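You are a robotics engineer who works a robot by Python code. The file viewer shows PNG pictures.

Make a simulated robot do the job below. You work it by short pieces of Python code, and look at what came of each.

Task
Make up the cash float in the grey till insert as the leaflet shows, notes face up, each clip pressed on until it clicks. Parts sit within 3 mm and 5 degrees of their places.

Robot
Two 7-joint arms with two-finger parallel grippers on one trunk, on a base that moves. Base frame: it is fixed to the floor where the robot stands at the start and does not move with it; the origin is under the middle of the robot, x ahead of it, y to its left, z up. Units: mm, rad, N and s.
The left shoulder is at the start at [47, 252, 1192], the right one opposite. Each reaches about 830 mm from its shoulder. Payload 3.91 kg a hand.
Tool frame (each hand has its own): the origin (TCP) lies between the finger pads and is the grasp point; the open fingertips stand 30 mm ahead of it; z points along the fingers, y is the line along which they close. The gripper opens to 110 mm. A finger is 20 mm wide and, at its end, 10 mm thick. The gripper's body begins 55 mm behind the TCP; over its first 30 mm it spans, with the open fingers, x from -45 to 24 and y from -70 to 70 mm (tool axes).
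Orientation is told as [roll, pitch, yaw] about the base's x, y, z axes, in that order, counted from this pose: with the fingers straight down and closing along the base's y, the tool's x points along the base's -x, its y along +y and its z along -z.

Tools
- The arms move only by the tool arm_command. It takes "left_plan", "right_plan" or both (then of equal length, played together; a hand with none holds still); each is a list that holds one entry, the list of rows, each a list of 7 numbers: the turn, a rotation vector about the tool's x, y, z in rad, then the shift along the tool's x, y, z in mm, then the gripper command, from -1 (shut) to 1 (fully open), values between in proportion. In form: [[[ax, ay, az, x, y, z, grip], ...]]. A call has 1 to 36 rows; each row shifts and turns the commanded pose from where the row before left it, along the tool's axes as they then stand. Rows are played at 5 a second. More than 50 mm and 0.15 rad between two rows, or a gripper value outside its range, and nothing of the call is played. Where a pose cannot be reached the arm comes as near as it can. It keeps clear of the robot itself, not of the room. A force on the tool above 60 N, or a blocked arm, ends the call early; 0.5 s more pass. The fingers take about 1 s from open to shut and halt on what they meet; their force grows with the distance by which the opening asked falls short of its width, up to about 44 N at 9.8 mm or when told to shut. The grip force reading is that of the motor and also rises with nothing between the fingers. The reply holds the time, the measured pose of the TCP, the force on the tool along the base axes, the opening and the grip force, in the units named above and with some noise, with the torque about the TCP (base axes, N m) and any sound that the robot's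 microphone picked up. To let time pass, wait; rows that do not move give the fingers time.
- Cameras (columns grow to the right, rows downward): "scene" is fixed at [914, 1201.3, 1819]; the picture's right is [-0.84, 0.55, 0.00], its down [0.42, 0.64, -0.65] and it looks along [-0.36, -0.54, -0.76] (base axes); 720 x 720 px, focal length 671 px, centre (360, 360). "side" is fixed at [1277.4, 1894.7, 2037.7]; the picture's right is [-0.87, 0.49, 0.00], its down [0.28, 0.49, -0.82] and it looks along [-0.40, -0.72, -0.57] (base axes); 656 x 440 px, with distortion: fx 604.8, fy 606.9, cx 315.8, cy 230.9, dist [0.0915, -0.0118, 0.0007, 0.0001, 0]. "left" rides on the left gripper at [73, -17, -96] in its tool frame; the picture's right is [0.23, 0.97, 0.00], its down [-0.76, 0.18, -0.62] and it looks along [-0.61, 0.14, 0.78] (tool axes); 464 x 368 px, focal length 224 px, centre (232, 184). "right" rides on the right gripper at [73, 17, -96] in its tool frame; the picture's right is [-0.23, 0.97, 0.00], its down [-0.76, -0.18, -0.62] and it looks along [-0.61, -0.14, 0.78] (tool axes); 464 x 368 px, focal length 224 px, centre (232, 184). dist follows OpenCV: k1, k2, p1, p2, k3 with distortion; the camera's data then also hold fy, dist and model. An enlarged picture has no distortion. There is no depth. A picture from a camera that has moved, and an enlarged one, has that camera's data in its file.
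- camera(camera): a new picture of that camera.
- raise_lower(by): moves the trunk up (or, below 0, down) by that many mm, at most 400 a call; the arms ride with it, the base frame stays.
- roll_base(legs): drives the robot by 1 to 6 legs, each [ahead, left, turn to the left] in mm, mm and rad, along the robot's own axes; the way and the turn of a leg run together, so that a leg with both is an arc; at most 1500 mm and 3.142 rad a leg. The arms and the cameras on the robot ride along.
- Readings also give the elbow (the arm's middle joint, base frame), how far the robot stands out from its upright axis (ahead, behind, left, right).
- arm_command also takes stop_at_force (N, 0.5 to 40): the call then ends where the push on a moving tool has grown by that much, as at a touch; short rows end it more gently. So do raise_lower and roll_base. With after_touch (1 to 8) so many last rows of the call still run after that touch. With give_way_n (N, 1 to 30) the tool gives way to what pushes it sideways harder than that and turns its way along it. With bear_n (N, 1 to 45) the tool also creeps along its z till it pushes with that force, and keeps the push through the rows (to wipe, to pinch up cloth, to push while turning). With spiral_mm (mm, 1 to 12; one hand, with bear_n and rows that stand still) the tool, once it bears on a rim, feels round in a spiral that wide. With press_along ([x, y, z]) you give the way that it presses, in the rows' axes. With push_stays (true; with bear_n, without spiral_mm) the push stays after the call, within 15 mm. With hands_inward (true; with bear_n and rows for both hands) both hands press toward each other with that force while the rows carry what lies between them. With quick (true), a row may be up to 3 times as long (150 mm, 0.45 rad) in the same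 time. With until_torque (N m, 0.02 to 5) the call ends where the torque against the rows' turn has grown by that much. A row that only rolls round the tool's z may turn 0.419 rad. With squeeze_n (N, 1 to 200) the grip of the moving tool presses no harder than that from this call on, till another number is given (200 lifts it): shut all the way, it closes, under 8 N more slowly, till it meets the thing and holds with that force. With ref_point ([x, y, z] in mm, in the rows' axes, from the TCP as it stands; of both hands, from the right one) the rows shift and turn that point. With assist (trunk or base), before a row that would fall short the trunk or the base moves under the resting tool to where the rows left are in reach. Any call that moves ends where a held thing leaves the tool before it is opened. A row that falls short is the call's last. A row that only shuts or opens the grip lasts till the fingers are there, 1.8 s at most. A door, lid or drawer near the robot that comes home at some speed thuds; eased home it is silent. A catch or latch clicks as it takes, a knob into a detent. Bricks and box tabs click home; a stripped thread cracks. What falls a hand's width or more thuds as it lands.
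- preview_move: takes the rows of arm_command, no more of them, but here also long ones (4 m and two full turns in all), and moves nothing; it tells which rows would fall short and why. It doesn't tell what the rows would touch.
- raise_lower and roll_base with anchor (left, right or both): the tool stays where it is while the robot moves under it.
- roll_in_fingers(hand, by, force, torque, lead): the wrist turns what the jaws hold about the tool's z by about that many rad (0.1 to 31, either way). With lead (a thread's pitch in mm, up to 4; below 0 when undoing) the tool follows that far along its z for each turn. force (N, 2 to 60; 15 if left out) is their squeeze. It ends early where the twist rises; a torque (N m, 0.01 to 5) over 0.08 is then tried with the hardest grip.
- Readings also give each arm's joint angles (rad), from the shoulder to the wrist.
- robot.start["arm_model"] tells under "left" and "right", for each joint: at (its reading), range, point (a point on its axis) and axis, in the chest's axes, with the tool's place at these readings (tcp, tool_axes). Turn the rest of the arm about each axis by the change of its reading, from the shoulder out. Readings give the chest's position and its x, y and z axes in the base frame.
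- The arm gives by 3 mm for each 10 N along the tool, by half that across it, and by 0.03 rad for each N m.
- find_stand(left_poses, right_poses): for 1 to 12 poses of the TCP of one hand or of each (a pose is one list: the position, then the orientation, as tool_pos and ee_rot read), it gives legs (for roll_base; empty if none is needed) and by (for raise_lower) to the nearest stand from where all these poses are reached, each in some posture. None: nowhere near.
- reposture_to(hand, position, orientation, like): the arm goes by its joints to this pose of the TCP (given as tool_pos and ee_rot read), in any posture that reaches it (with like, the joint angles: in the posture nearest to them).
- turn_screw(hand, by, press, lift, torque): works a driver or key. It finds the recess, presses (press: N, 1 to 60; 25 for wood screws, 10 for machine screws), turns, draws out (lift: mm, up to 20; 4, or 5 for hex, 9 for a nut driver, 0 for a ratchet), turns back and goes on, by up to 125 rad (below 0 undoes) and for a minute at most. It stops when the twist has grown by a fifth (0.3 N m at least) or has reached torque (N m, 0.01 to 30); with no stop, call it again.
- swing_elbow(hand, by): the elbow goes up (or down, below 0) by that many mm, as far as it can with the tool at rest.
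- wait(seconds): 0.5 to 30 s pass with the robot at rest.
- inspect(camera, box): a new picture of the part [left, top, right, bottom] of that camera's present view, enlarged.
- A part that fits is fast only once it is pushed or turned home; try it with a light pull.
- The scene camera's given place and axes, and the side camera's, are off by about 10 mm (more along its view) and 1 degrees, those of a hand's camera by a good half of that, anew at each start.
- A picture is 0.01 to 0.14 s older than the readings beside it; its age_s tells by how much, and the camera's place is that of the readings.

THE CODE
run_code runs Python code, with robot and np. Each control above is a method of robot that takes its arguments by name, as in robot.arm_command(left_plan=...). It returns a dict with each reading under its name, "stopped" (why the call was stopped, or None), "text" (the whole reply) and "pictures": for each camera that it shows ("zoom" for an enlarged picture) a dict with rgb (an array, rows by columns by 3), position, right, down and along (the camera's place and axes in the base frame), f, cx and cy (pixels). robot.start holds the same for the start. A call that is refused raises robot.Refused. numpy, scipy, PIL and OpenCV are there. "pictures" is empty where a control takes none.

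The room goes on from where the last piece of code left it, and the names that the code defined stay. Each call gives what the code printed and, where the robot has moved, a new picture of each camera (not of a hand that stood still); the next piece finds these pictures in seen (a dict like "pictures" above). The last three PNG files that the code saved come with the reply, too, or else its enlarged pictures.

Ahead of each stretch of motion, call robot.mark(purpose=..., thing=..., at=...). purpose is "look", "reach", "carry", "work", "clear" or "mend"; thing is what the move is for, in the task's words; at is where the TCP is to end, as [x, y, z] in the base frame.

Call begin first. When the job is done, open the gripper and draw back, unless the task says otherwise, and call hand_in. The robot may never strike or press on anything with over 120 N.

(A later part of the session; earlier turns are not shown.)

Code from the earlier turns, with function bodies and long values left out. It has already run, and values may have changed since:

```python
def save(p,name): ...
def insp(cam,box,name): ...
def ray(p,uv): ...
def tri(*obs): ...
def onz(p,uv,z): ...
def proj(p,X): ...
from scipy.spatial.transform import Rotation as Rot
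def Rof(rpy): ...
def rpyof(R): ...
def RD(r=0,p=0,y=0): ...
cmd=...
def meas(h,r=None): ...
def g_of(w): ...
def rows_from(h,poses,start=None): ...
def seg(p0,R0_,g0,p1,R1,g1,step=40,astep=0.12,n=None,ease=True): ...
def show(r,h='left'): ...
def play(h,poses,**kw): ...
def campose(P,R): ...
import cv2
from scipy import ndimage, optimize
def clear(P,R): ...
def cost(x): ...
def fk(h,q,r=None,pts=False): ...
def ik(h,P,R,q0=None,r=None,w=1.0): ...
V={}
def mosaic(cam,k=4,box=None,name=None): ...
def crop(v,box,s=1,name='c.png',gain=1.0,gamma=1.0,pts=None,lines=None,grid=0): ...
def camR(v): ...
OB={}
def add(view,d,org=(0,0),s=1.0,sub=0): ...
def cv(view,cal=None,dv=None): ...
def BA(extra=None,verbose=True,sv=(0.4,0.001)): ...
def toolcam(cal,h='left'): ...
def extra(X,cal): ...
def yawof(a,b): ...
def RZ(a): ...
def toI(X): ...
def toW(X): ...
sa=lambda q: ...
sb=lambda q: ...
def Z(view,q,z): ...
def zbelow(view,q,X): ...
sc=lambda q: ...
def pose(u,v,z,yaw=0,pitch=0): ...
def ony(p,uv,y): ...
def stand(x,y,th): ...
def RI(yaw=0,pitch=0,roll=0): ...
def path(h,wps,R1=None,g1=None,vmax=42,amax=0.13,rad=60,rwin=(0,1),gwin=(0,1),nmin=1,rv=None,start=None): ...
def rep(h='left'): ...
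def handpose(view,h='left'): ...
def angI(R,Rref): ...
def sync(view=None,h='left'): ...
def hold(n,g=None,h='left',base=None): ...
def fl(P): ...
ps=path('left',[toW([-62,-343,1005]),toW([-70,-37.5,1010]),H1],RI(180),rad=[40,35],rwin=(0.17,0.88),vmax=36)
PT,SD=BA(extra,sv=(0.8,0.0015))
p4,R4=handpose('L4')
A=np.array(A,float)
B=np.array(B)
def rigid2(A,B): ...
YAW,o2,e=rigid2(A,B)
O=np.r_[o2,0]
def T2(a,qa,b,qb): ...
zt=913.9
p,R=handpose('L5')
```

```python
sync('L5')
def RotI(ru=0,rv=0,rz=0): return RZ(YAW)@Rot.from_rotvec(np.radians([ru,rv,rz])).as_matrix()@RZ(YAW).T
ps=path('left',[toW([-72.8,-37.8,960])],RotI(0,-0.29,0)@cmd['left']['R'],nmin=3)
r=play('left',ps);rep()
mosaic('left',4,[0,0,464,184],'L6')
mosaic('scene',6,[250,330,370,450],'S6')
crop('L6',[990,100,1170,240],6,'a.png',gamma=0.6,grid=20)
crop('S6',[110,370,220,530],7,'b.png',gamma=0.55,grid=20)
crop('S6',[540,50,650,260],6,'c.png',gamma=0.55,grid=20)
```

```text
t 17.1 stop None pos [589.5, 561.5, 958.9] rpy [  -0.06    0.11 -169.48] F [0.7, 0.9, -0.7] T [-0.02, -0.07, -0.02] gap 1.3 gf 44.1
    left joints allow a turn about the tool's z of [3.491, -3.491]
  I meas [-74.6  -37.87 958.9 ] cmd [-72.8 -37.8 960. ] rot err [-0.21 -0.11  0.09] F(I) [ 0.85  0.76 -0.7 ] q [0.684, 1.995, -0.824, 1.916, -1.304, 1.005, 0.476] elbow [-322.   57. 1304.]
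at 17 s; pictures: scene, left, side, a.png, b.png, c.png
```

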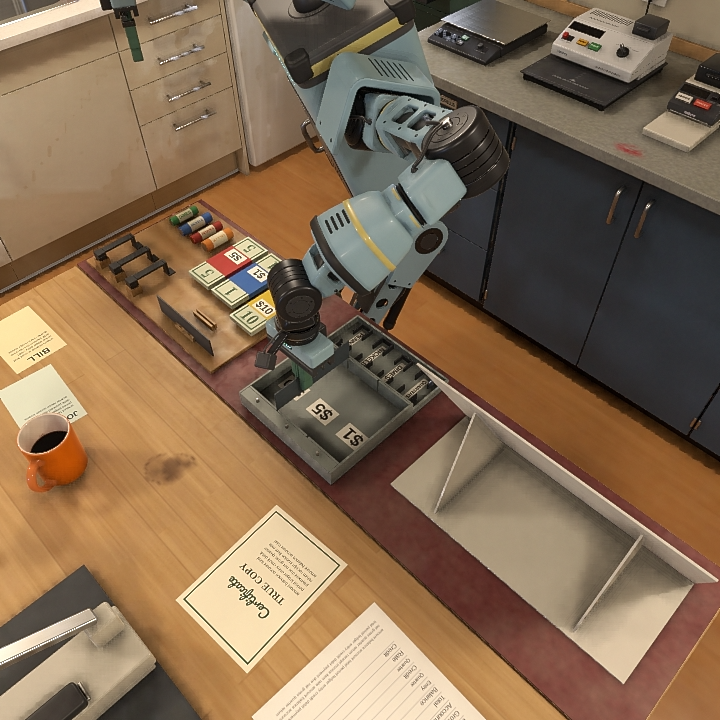

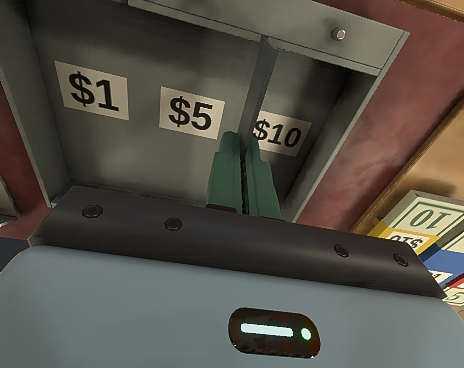

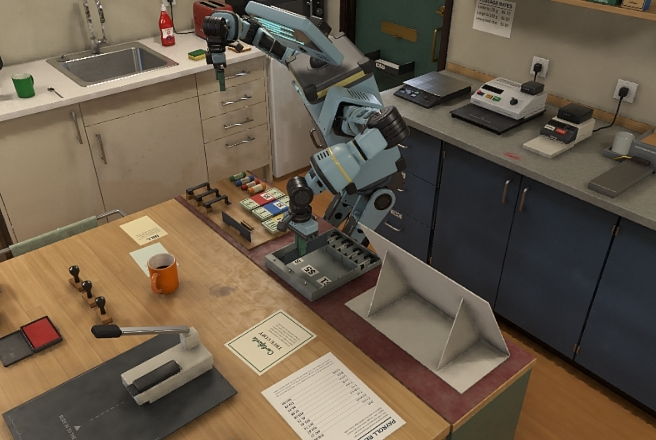

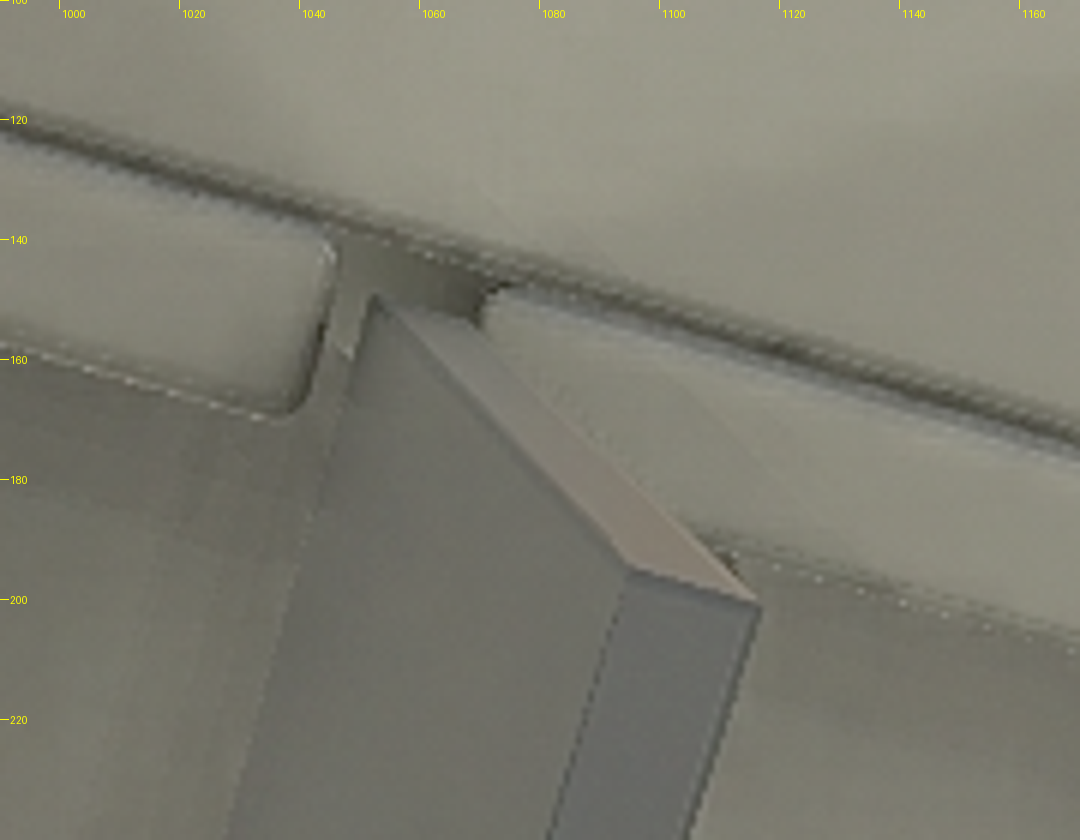

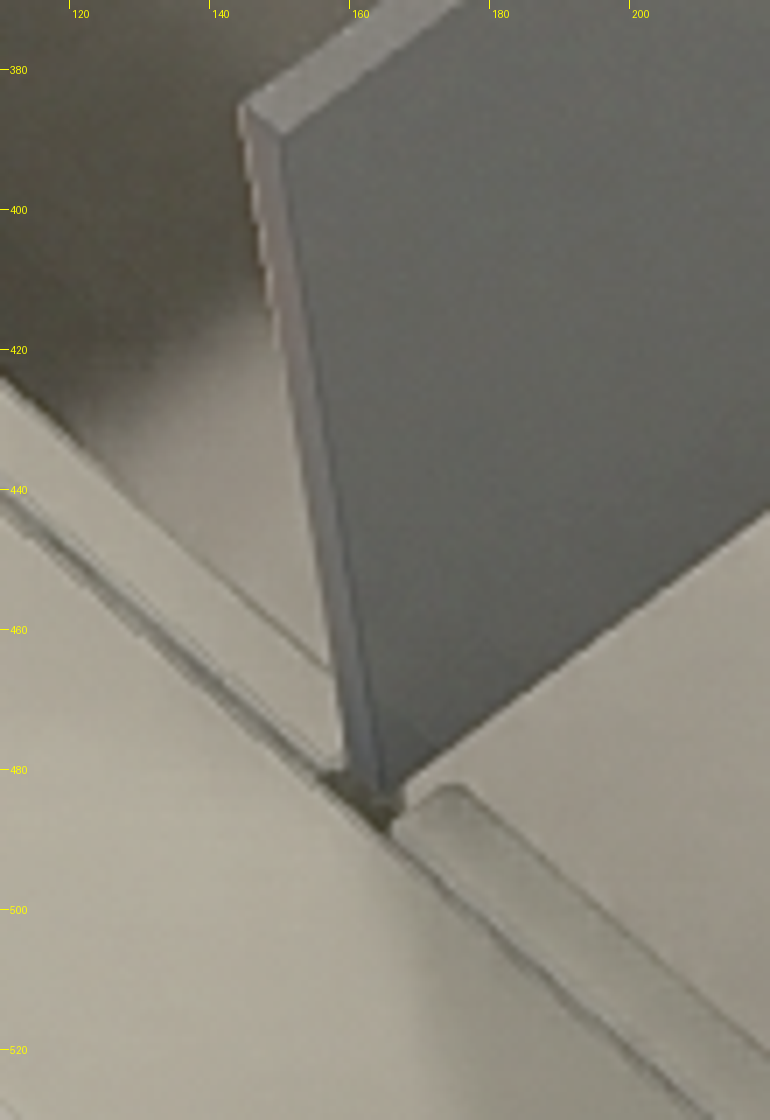

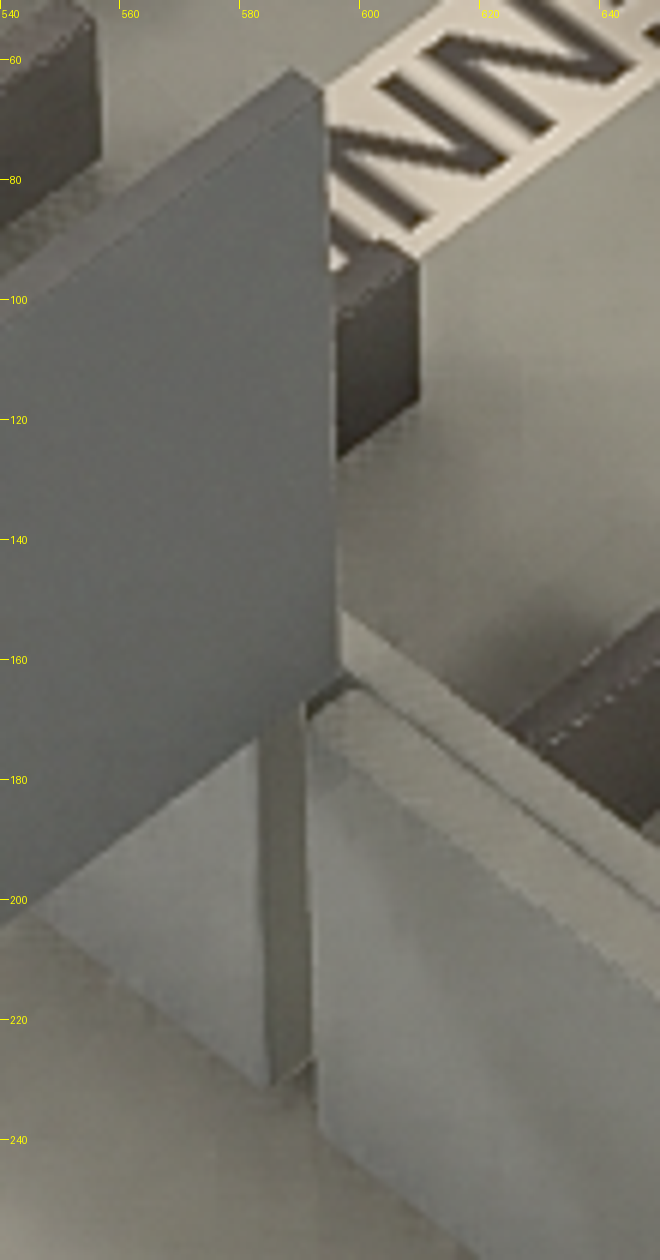

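```python
def pnp(view,obs,prior=(2.0,0.004)):
    v=V[view];X=np.array([o[0] for o in obs]);U=np.array([o[1] for o in obs])
    def f(x):
        dv=x*[1,1,1,1e-3,1e-3,1e-3]
        return np.r_[(proj(cv(view,None,dv),X)-U).ravel()/0.7,dv/np.array([prior[0]]*3+[prior[1]]*3)]
    s=optimize.least_squares(f,np.zeros(6),loss='soft_l1');v['dv']=s.x*[1,1,1,1e-3,1e-3,1e-3]
    return np.linalg.norm(proj(cv(view),X)-U,axis=1)
def locate(view,names,wins=(12,5),quiet=False):
    v=V[view];g=cv2.GaussianBlur(cv2.cvtColor(v['rgb'],cv2.COLOR_RGB2GRAY),(0,0),0.8).astype(np.float32);H,W=g.shape
    for w in wins:
        obs=[];nm=[]
        for n in names:
            q=proj(cv(view),PT[n])
            if not(w+3<q[0]<W-w-3 and w+3<q[1]<H-w-3): continue
            c=cv2.cornerSubPix(g,np.float32([[q-0.5]]),(w,w),(-1,-1),(3,40,0.01))[0,0]+0.5
            if 1e-3<np.linalg.norm(c-q)<1.4*w: obs.append((PT[n],c.astype(float)));nm.append(n)
        e=pnp(view,obs)
    if not quiet: print(view,dict(zip(nm,e.round(1).tolist())),'dv',v['dv'][:3],v['dv'][3:]*1e3)
    return dict(zip(nm,[o[1] for o in obs]))
FLOOR=[n for n in PT if n[0]=='i']
locate('L6',['i1fl','i1fr','i1nr','i1nl','i5fl','i5fr','i5nl','i5nr','i10fr','i10nr'])
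p,R=handpose('L6');print('hand',toI(p),angI(R,RI(180)))
print('far top +v',T2('L6',(1094.5,194.8),'S6',(150.5,389.5)),'-v',T2('L6',(1117,200.5),'S6',(144.3,385)))
print('far bot +v',T2('L6',(1052.5,149),'S6',(165.5,484.5)))
for z in(957.5,958.5): print('near top',Z('S6',(588.7,61.3),z),Z('S6',(594,65.5),z))
for z in(914,915): print('near bot',Z('S6',(596.8,162),z))
print('far slot L6',[Z('L6',q,zt) for q in[(1046,141),(1041,165),(1071,149),(1060,141.5)]])
```

```text
L6 {'i1fl': 0.5, 'i1fr': 0.4, 'i1nr': 0.2, 'i1nl': 0.1, 'i5fl': 0.3, 'i5fr': 0.5, 'i5nl': 0.1, 'i5nr': 0.2, 'i10fr': 0.2, 'i10nr': 0.3} dv [ 0.11 -0.86 -2.22] [ 0.22  1.15 -0.1 ]
hand [-73.27 -37.69 958.82] [-0.01 -0.23  0.04]
far top +v (array([-11.09, -36.33, 957.6 ]), [0.1, 0.1]) -v (array([-11.03, -38.78, 957.5 ]), [0.1, 0.1])
far bot +v (array([-11.05, -36.65, 914.1 ]), [0.1, 0.1])
near top [-179.38  -38.55  957.5 ] [-179.31  -36.27  957.5 ]
near top [-178.76  -37.88  958.5 ] [-178.69  -35.6   958.5 ]
near bot [-179.77  -36.76  914.  ]
near bot [-179.18  -36.12  915.  ]
far slot L6 [array([-10.32, -35.57, 913.9 ]), array([-13.17, -35.76, 913.9 ]), array([-10.39, -39.24, 913.9 ]), array([ -9.92, -37.47, 913.9 ])]
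at 17 s; pictures: none, as the robot has not moved
```

```python
sync('L6')
Rk=RotI(0,0.1,-0.05)@cmd['left']['R']
ps=[(toW([-72.7,-37.3,z]),Rk,-1) for z in(958.6,956.5,953,948,943,938,933,929.5,927.5,926,925)]
r=play('left',ps,stop_at_force=6);rep()
```

```text
t 20.0 stop stopped in row 11 (left hand): the force on the tool changed by as much as was asked; the commanded pose now lies on the row's line, as far along as the tool got pos [591.8, 562.4, 928.1] rpy [  -0.11   -0.06 -169.48] F [0.2, 0.3, 0.9] T [-0.04, 0.1, -0.04] gap 1.3 gf 44.6
    left joints allow a turn about the tool's z of [3.491, -3.665]
    stopped in row 11 (left hand) the force on the tool changed by as much as was asked; the commanded pose now lies on the row's line, as far along as the tool got
  I meas [-72.17 -37.39 928.1 ] cmd [-72.7 -37.3 925. ] rot err [0.12 0.19 0.2 ] F(I) [0.25 0.26 0.9 ] q [0.644, 1.937, -0.838, 1.894, -1.36, 0.962, 0.499] elbow [-310.   57. 1287.]
at 20 s; pictures: scene, left, side
```

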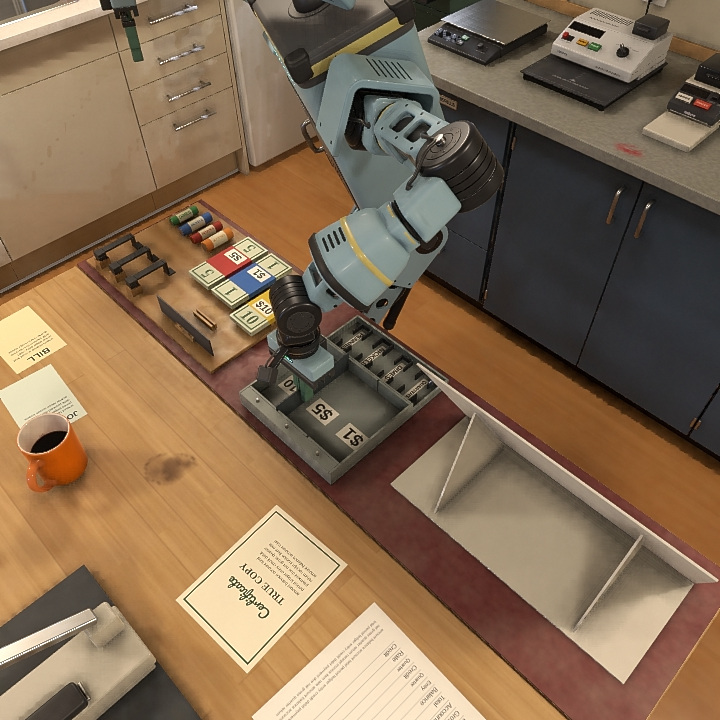

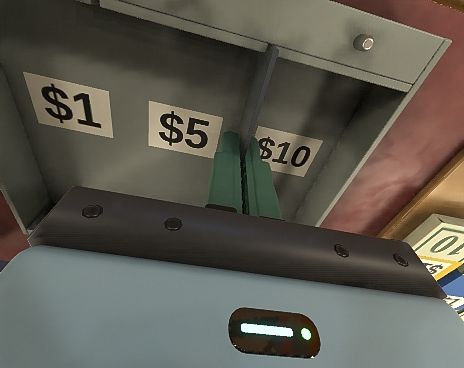

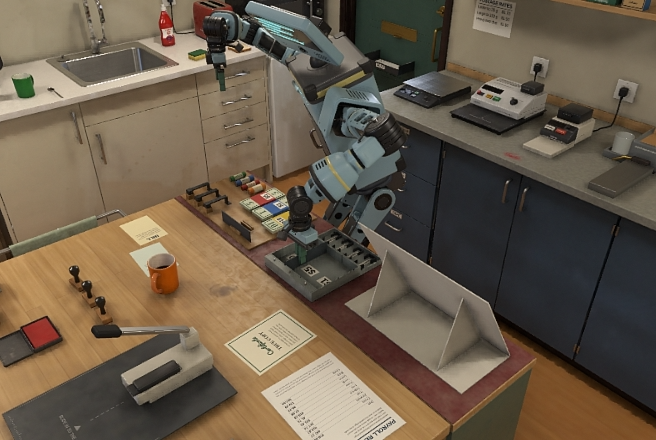

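```python
mosaic('left',4,[0,0,464,184],'L7');V['L7']['dv']=V['L6']['dv'].copy()
locate('L7',['i1fl','i1fr','i1nr','i1nl','i5fl','i5fr','i5nl','i5nr','i10fr','i10nr'])
p,R=handpose('L7');print('hand',toI(p),angI(R,RI(180)));sync('L7')
for n in('d2r','d2l','d1r'): print(n,toI(PT[n]))
d2=toI(PT['d2r']);d2u=d2[0]
robot.mark(purpose='clear',thing='first divider',at=fl(toW([-72.5,-37.4,975])))
r=play('left',hold(1,g_of(26)))
robot.mark(purpose='reach',thing='second divider',at=fl(toW([d2u,d2[1]+61,932])))
ps=path('left',[toW([-72.5,-37.4,995]),toW([d2u,d2[1]+61,1000]),toW([d2u,d2[1]+61,970])],RI(90),rad=[32,30],rwin=(0.15,0.92),vmax=40)
r=play('left',ps);rep()
mosaic('left',4,[116,0,464,276],'L8');
```

```text
L7 {'i1fl': 0.5, 'i1fr': 0.7, 'i1nr': 0.1, 'i1nl': 0.1, 'i5fl': 0.3, 'i5fr': 0.8, 'i5nl': 0.3, 'i5nr': 3.2, 'i10fr': 0.2, 'i10nr': 0.3} dv [ 0.63 -0.33 -1.  ] [-1.09  0.72 -0.33]
hand [-72.5  -37.8  927.94] [ 0.02 -0.11 -0.02]
d2r [ -19.98 -402.28  929.49]
d2l [ -20.25 -234.15  929.25]
d1r [ -63.11 -402.24  929.4 ]
t 20.5 stop None pos [591.8, 562.4, 928.0] rpy [  -0.11   -0.06 -169.48] F [-0.4, 0.0, -0.5] T [0.01, -0.03, 0.01] gap 26.5 gf 0.0
    left joints allow a turn about the tool's z of [3.491, -3.665]
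t 24.8 stop None pos [698.1, 271.5, 970.5] rpy [  0.06  -0.29 100.27] F [0.0, 0.4, -0.2] T [0.01, 0.03, -0.02] gap 26.5 gf 0.1
    left joints allow a turn about the tool's z of [2.618, -3.491]
  I meas [ -19.78 -342.64  970.5 ] cmd [ -19.98 -341.28  970.  ] rot err [ 0.29  0.06 -0.07] F(I) [ 0.07  0.39 -0.2 ] q [-0.579, 2.306, 0.606, 1.831, -1.251, 1.045, -0.419] elbow [-157. -107. 1309.]
at 25 s; pictures: scene, left, side, L7.png, L8.png
```

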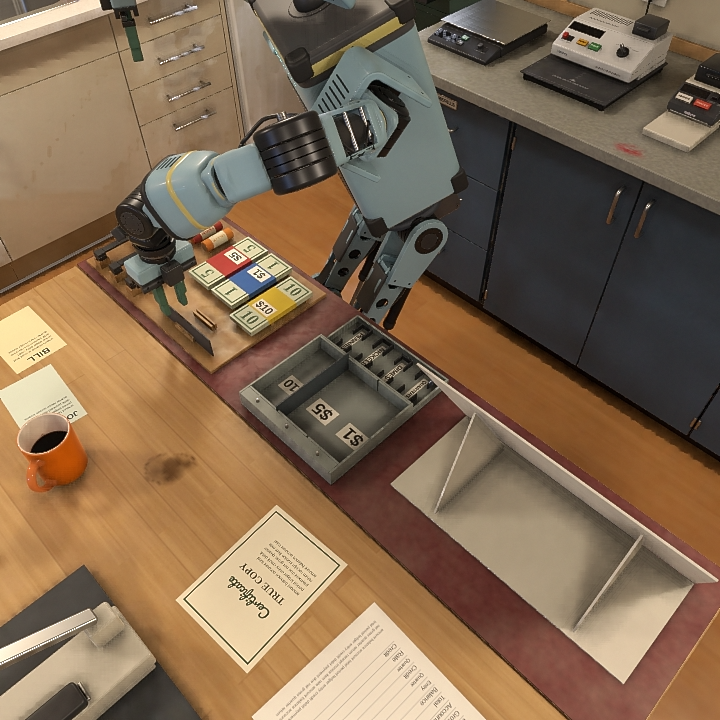

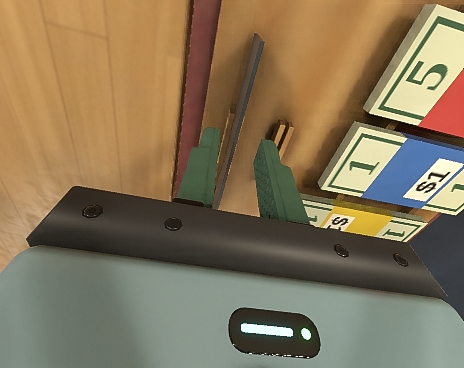

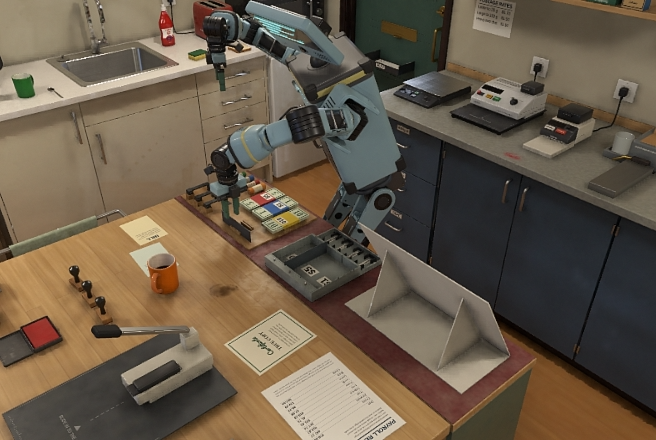

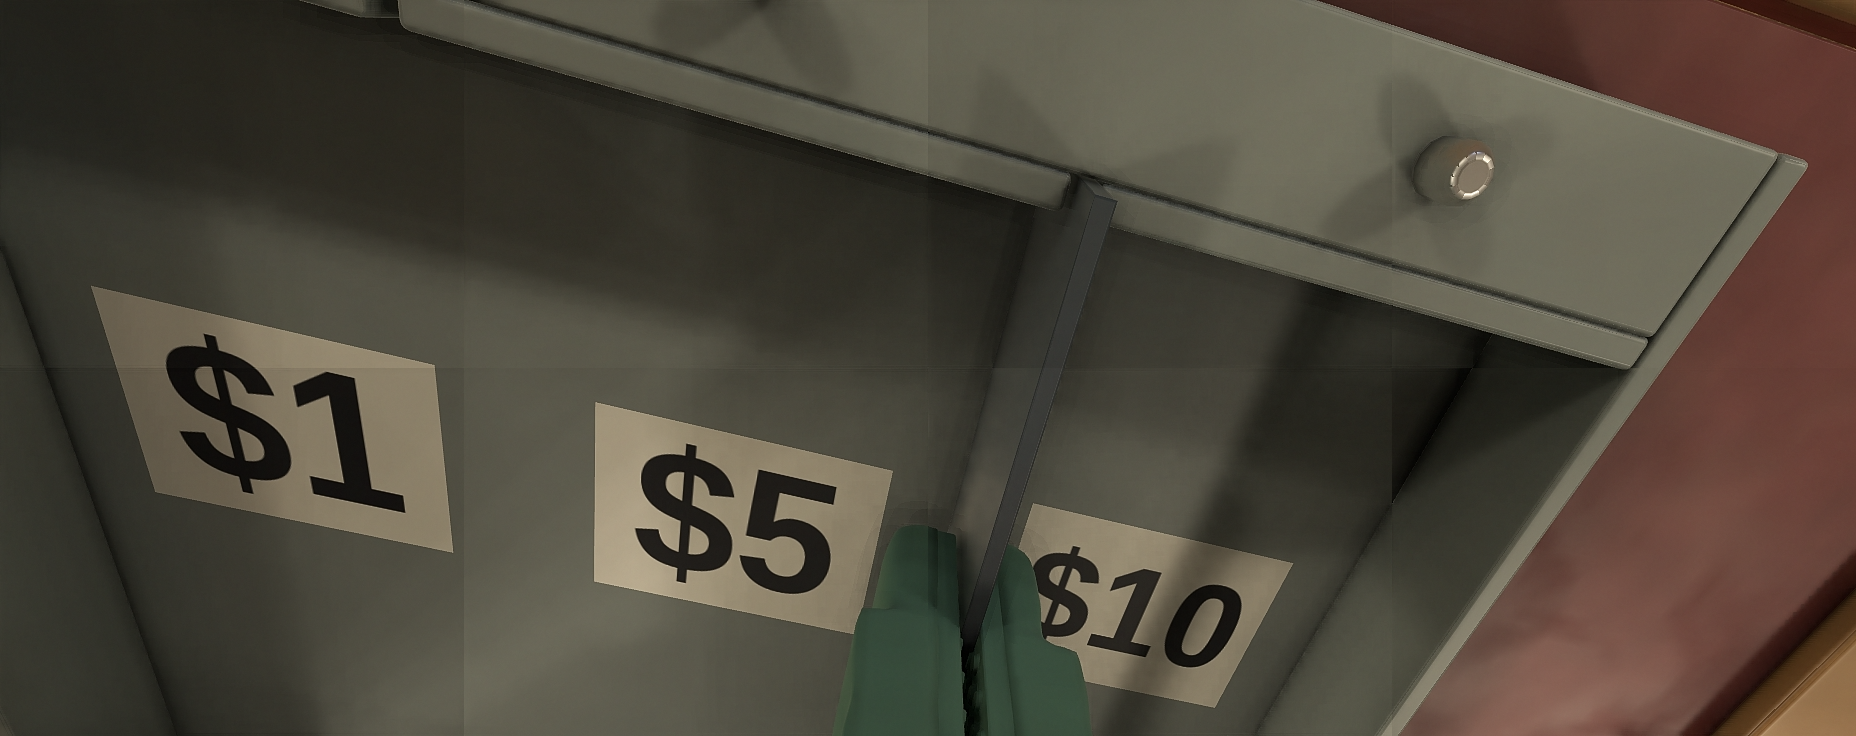

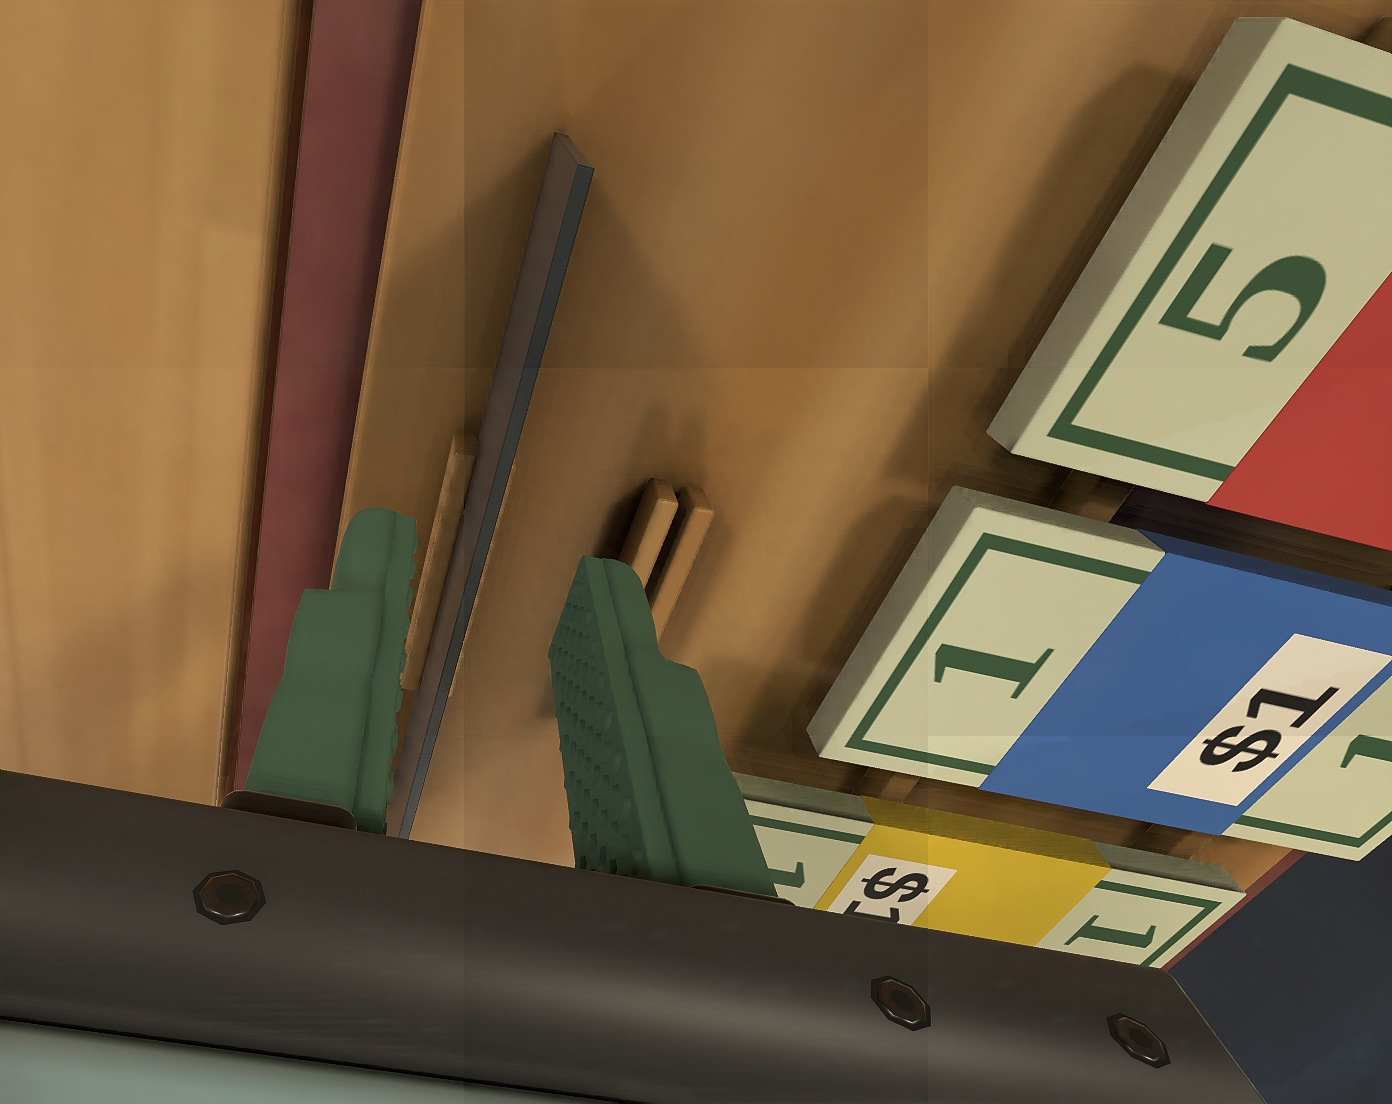

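```python
add('L7',dict(i1fl=(91,286),i1fr=(435,365),i1nr=(453,553),i1nl=(155,492),i5fl=(595,402),i5fr=(893,470),i5nl=(594,581),i10fl=(1032,504),i10fr=(1293,564),i10nr=(1215,708)),sub=5)
add('L7',dict(pin10=(1472,176),nfr=(1808,163)))
add('L8',dict(l1nl=(1238,806),l1fl=(1146,789),l1fr=(1294,633),l10fr=(868,854),l10nr=(957,869)),sub=5)
add('L8',dict(b5fl=(1011,452),b5fr=(1285,17),b1fr=(974,505),b1fl=(818,755),b1nl=(1361,861),b10nr=(1245,893),d2r=(586,167)))
OB['b10fl'].pop('L5')
def recentre():
    global YAW,O
    A=[];B=[]
    for n,vc in(('i10',-75),('i5',0),('i1',75)):
        for s,(a,b) in dict(nr=(-95,-25),nl=(-95,25),fl=(-61,25),fr=(-61,-25)).items():
            if n+s in PT: A.append([a,b+vc]);B.append(PT[n+s][:2])
    YAW,o2,e=rigid2(np.array(A,float),np.array(B));O=np.r_[o2,0];print('frame',YAW,O,e)
PT,SD=BA(extra,sv=(0.9,0.0015));recentre()
for n in PT:
    if n[0] in 'bdpn' or n=='i5fl': print(n,toI(PT[n]))
p,R=handpose('L8');print('hand',toI(p),angI(R,RI(90)))
```

```text
left [-3.07  4.95 -5.52] [ 0.04 -0.23 -0.39] sd [0.32 0.31 0.42] [0.09 0.09 0.07]
right [-3.1  -2.53 -4.53] [-0.27  0.21 -0.42] sd [0.4  0.42 0.45] [0.14 0.12 0.1 ]
scene [ 8.49  2.86 -6.23] [0.18 0.44 1.29] sd [2.12 1.65 1.73] [0.08 0.1  0.08]
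L0 rms 1.28 dv [ 0.54  0.25 -0.04] [1.98 1.7  0.44] [('b1nl', 3.4), ('tnl', 2.6)]
L1b rms 0.89 dv [-0.7  -1.21 -1.11] [ 0.29 -2.01  0.46] []
L3 rms 0.73 dv [1.07 0.2  0.94] [ 0.94  0.18 -3.61] []
L4 rms 0.88 dv [-0.42 -0.65 -0.07] [-0.86  1.15  1.64] []
L5 rms 0.3 dv [-0.38  0.17 -1.11] [ 0.59 -0.45 -0.21] []
L7 rms 0.22 dv [ 0.22 -0.3  -0.38] [-0.56  0.53  0.08] []
L8 rms 0.75 dv [ 0.69 -0.87 -1.04] [-0.85 -0.65 -0.22] []
R0 rms 1.08 dv [ 0.63 -0.02  0.02] [-0.18 -0.01 -1.11] [('l1fr', 3.0)]
R2 rms 0.71 dv [ 0.76  0.29 -0.54] [0.08 0.67 1.56] []
S0 rms 0.95 dv [ 0.  0. -0.] [0. 0. 0.] [('l5nl', 2.6)]
frame 10.332916942598292 [655.78 612.38   0.  ] 0.1845659878350574
i5fl [-61.03  24.92 882.04]
pin10 [ -0.15 -75.14 921.33]
pin5 [ -0.7   -0.34 921.1 ]
pin1 [ -0.4   74.96 921.23]
nnr [-182.95 -114.27  913.53]
nnl [-182.34  115.28  913.59]
nfl [  8.41 115.69 913.65]
nfr [   9.55 -114.42  913.53]
b10nr [-250.27 -280.33  906.32]
b10nl [-250.42 -214.54  906.65]
b10fl [ -95.17 -215.2   907.07]
b10fr [ -95.37 -280.55  906.45]
b1nr [-269.01 -363.92  906.05]
b1nl [-269.15 -298.25  906.62]
b1fl [-114.14 -298.22  906.43]
b1fr [-113.75 -363.86  906.78]
b5nr [-269.01 -440.37  906.39]
b5nl [-268.79 -375.09  905.95]
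b5fl [-114.11 -375.    906.53]
b5fr [-113.96 -440.46  906.67]
d1r [ -62.79 -402.24  929.43]
d1l [ -63.3  -234.41  929.21]
d2r [ -19.57 -402.22  929.49]
d2l [ -20.14 -234.09  929.26]
hand [ -20.49 -341.92  969.08] [ 0.32  0.01 -0.24]
at 25 s; pictures: none, as the robot has not moved
```

```python
sync('L8')
ps=path('left',[toW([-19.75,-340.2,931.5])],RI(90.15),vmax=16,rwin=(0,.5))
r=play('left',ps+hold(1,base=ps[-1]))
r=play('left',hold(1,-1));rep()
assert r['left_finger_gap']>0.5
robot.mark(purpose='carry',thing='second divider',at=fl(toW([-72.7,37.5,928])))
ps=path('left',[toW([-19.75,-340.2,1000]),toW([-72.7,37.5,1008]),toW([-72.7,36.5,963])],RI(180),rad=[40,35],rwin=(0.13,0.88),vmax=38)
r=play('left',ps);rep()
mosaic('left',4,[0,0,464,184],'L9');V['L9']['dv']=V['L7']['dv'].copy()
mosaic('scene',6,[280,355,400,475],'S9');
```

```text
t 26.2 stop None pos [696.2, 272.4, 931.8] rpy [  0.06   0.34 100.84] F [-0.5, 0.5, 0.2] T [0.02, 0.02, 0.0] gap 26.5 gf 0.2
    left joints allow a turn about the tool's z of [2.618, -3.491]
t 26.9 stop None pos [698.2, 272.6, 931.5] rpy [ -0.06   0.34 100.84] F [2.3, 0.6, 0.3] T [0.06, -0.04, -0.1] gap 1.6 gf 43.7
    left joints allow a turn about the tool's z of [2.618, -3.491]
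  I meas [ -19.22 -341.88  931.5 ] cmd [ -19.75 -340.2   931.5 ] rot err [-0.34 -0.06  0.36] F(I) [2.37 0.18 0.3 ] q [-0.649, 2.304, 0.599, 1.824, -1.306, 0.97, -0.391] elbow [-146. -114. 1288.]
t 31.1 stop None pos [576.4, 635.7, 962.5] rpy [  -0.06    0.   -169.31] F [0.0, -0.1, 0.0] T [-0.01, -0.02, -0.01] gap 1.3 gf 43.9
    left joints allow a turn about the tool's z of [3.142, -2.793]
  I meas [-73.91  37.18 962.5 ] cmd [-72.7  36.5 963. ] rot err [0.06 0.   0.36] F(I) [-0.02 -0.1   0.  ] q [-0.476, 1.145, 1.054, 1.751, -1.82, 1.768, 0.257] elbow [-375.   85. 1099.]
at 31 s; pictures: scene, left, side, L9.png, S9.png
```

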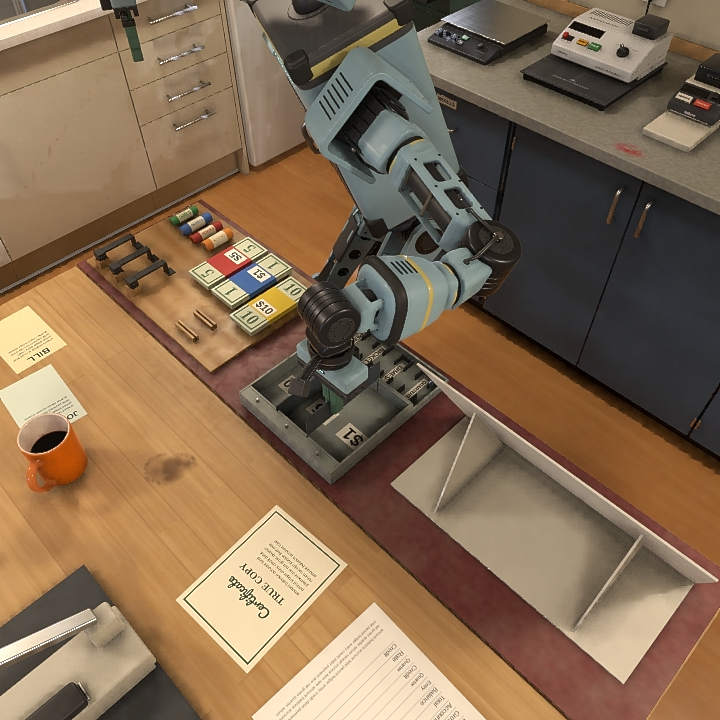

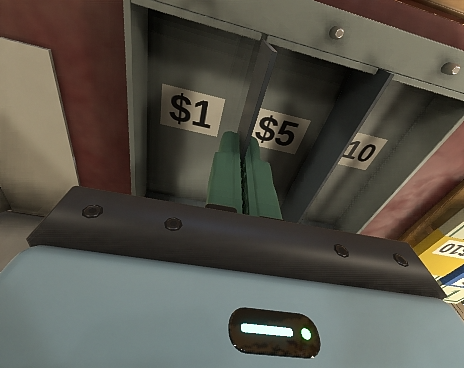

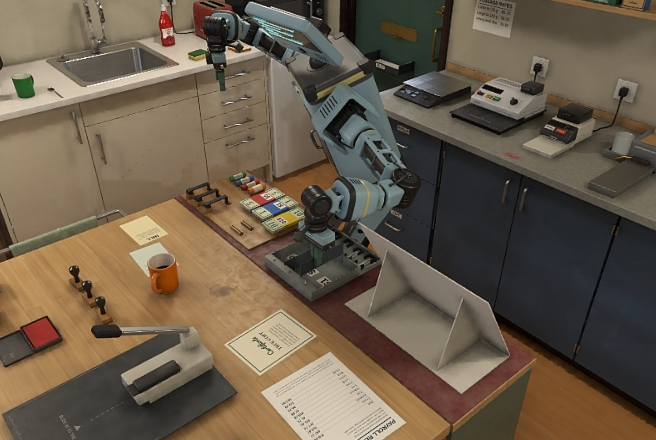

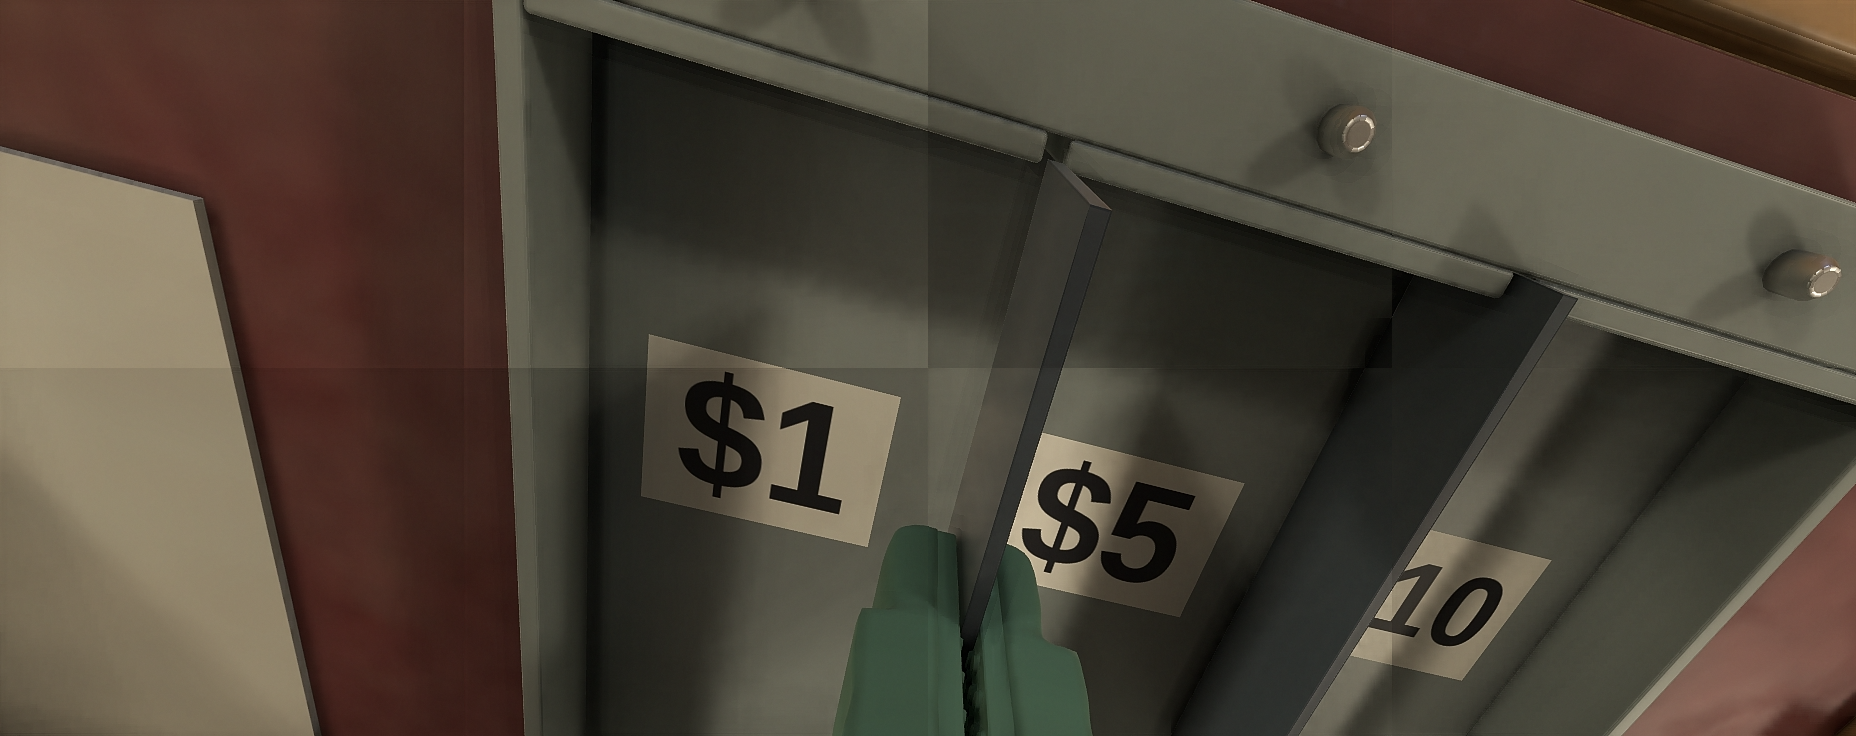

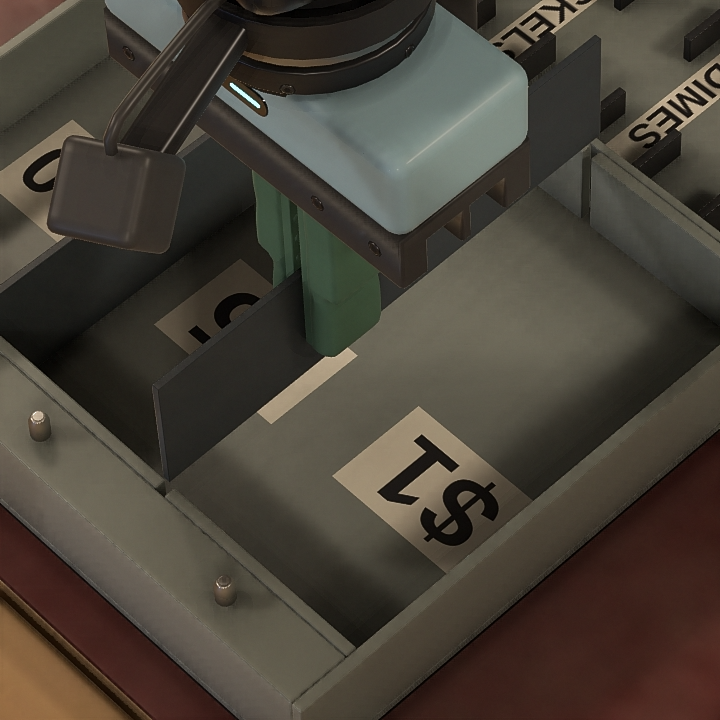

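```python
locate('L9',['i1fl','i1fr','i1nr','i1nl','i5fr','i5nr','i10fr','i10nr'])
p,R=handpose('L9');print('hand',toI(p),angI(R,RI(180)))
print(Z('L9',(1358,132),921.3),Z('L9',(1824,280),921.3))
crop('L9',[990,110,1170,250],6,'a.png',gamma=0.6,grid=20)
crop('S9',[120,360,230,520],7,'b.png',gamma=0.55,grid=20)
crop('S9',[540,20,650,230],6,'c.png',gamma=0.55,grid=20)
```

```text
L9 {'i1fl': 0.1, 'i1fr': 0.2, 'i1nr': 0.2, 'i1nl': 0.2, 'i5fr': 0.0, 'i5nr': 0.1, 'i10fr': 0.0, 'i10nr': 0.1} dv [-0.05 -0.5  -0.07] [ 0.96  0.04 -0.47]
hand [-73.82  37.14 962.25] [ 0.05 -0.06  0.37]
[  0.16   0.01 921.3 ] [  0.13 -75.02 921.3 ]
at 31 s; pictures: a.png, b.png, c.png
```

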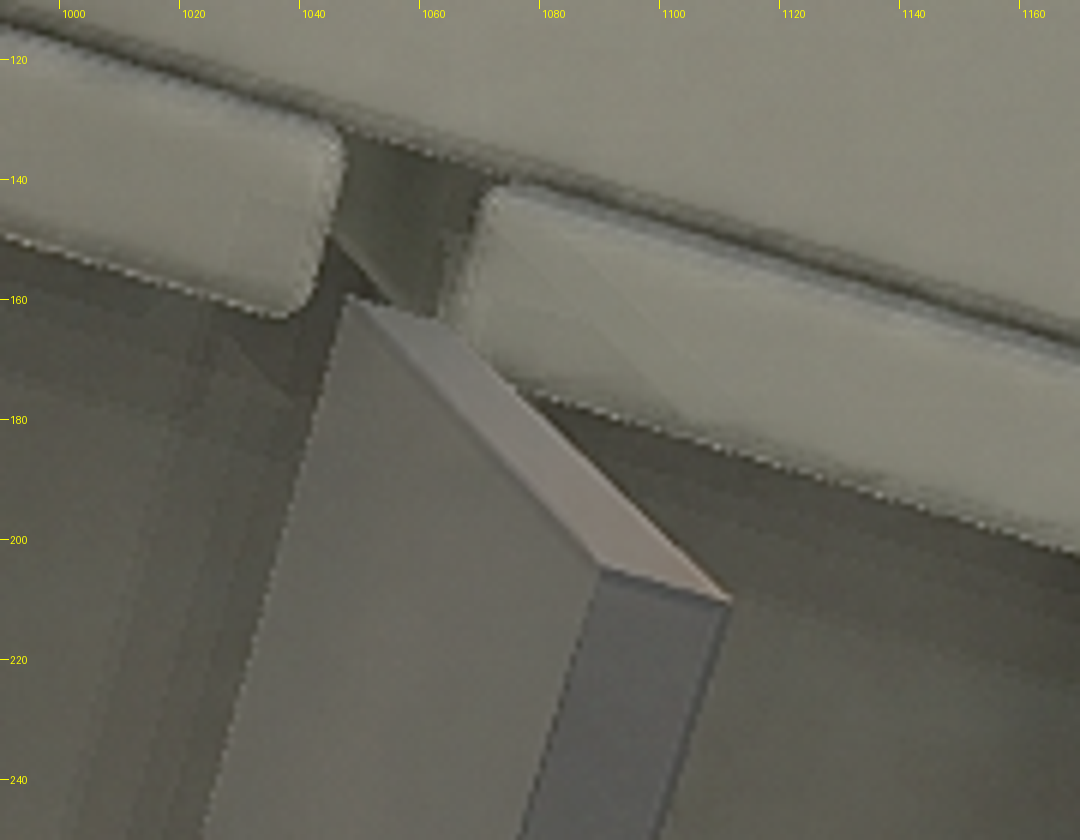

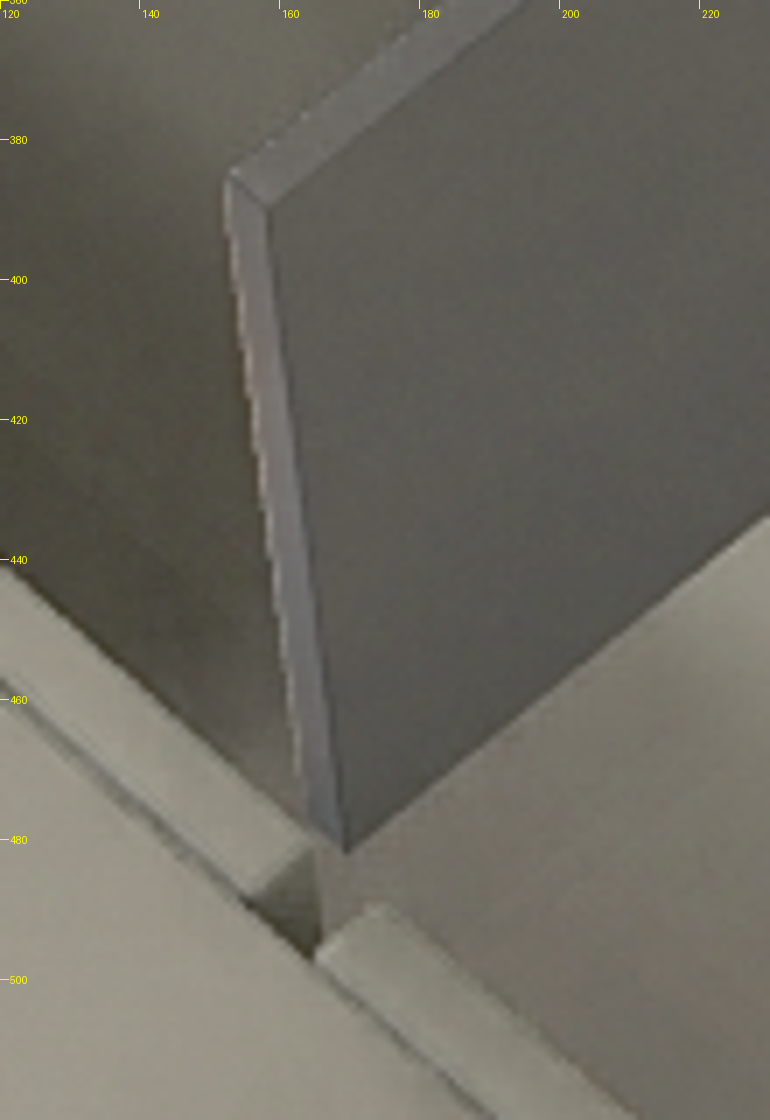

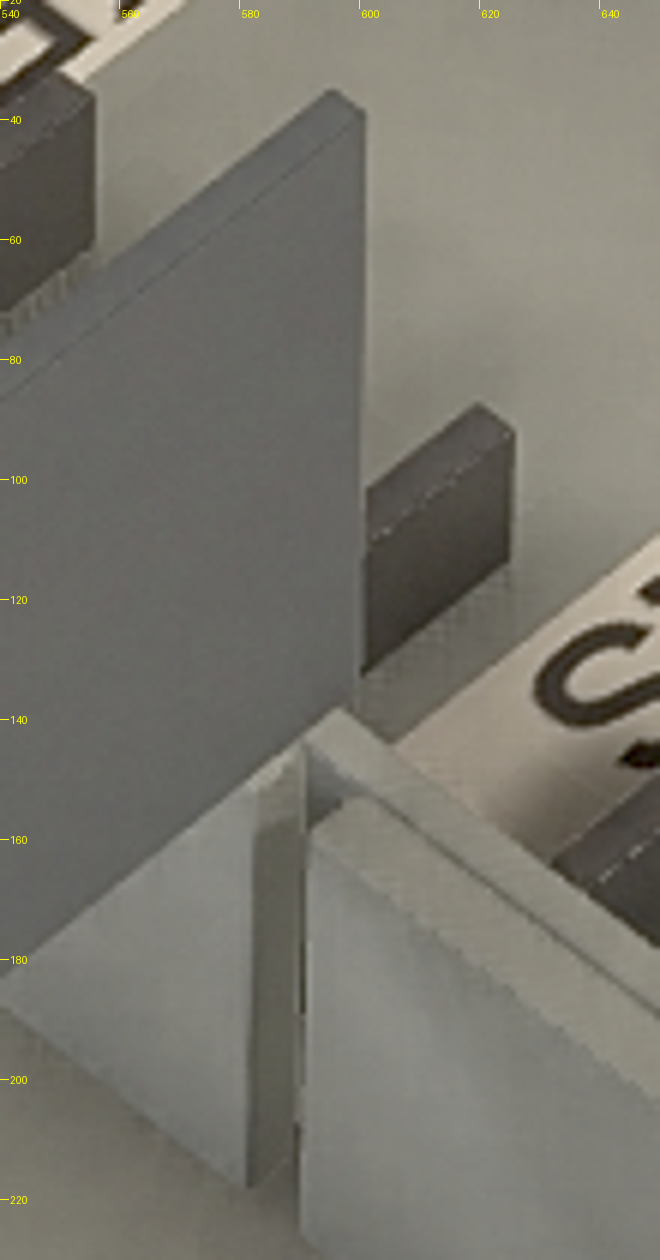

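```python
zt=913.6
print('far top +v',T2('L9',(1090,204.5),'S9',(158.5,390)),'-v',T2('L9',(1112,210),'S9',(152.3,385)))
print('far bot +v',T2('L9',(1048,159),'S9',(169.3,482.3)))
for z in(960,961): print('near top',Z('S9',(595.5,34.7),z),Z('S9',(601,39),z))
for z in(916.5,917.5): print('near bot',Z('S9',(599.7,135),z))
print('far slot L9',[Z('L9',q,zt) for q in[(1047.5,134),(1042,158),(1070.5,142),(1060,134.5)]])
print('near slot',[Z('S9',q,zt) for q in[(582,151),(591.5,159),(600,152.5)]])
print('far slot S9',[Z('S9',q,zt) for q in[(155,488),(165,497),(174,489)]])
```

```text
far top +v (array([-12.72,  38.83, 960.  ]), [0.2, 0.2]) -v (array([-12.64,  36.48, 960.  ]), [0.2, 0.2])
far bot +v (array([-12.96,  38.67, 917.  ]), [0.1, 0.1])
near top [-181.97   34.59  960.  ] [-181.91   36.81  960.  ]
near top [-181.34   35.19  961.  ] [-181.28   37.4   961.  ]
near bot [-182.52   36.53  916.5 ]
near bot [-181.93   37.09  917.5 ]
far slot L9 [array([-10.33,  39.26, 913.6 ]), array([-13.24,  39.11, 913.6 ]), array([-10.45,  35.79, 913.6 ]), array([ -9.97,  37.53, 913.6 ])]
near slot [array([-176.33,   35.44,  913.6 ]), array([-176.14,   39.47,  913.6 ]), array([-179.61,   39.53,  913.6 ])]
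far slot S9 [array([-10.39,  35.49, 913.6 ]), array([-10.35,  39.6 , 913.6 ]), array([-13.81,  39.38, 913.6 ])]
at 31 s; pictures: none, as the robot has not moved
```

```python
sync('L9')
Rk=RotI(0,-0.33,-0.42)@cmd['left']['R']
ps=path('left',[toW([-71.65,37.6,960.3])],Rk,nmin=2)
r=play('left',ps);rep()
mosaic('left',4,[116,0,464,184],'L10');V['L10']['dv']=V['L9']['dv'].copy()
locate('L10',['i1fl','i1fr','i1nr','i1nl','i5fr','i5nr','i10fr','i10nr'])
p,R=handpose('L10');print('hand',toI(p),angI(R,Rk))
mosaic('scene',6,[280,355,400,475],'S10');
crop('L10',[526,110,706,250],6,'a.png',gamma=0.6,grid=20)
crop('S10',[120,360,230,520],7,'b.png',gamma=0.55,grid=20)
crop('S10',[540,20,650,230],6,'c.png',gamma=0.55,grid=20)
```

```text
t 31.8 stop None pos [576.8, 635.7, 960.3] rpy [   0.17    0.4  -169.88] F [0.6, 0.3, -0.8] T [-0.03, -0.02, 0.05] gap 1.3 gf 44.0
    left joints allow a turn about the tool's z of [3.142, -2.793]
  I meas [-73.52  37.11 960.3 ] cmd [-71.65  37.6  960.3 ] rot err [-0.22 -0.01 -0.16] F(I) [ 0.64  0.19 -0.8 ] q [-0.475, 1.141, 1.049, 1.749, -1.82, 1.756, 0.244] elbow [-376.   82. 1100.]
L10 {'i1fl': 0.1, 'i1fr': 0.1, 'i1nr': 0.4, 'i1nl': 0.1, 'i5fr': 0.1, 'i5nr': 0.3, 'i10fr': 0.1, 'i10nr': 0.1} dv [-0.71  0.41 -0.84] [ 0.15  0.13 -1.07]
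hand [-72.97  36.81 960.49] [-0.33 -0.07 -0.12]
at 32 s; pictures: scene, side, a.png, b.png, c.png
```

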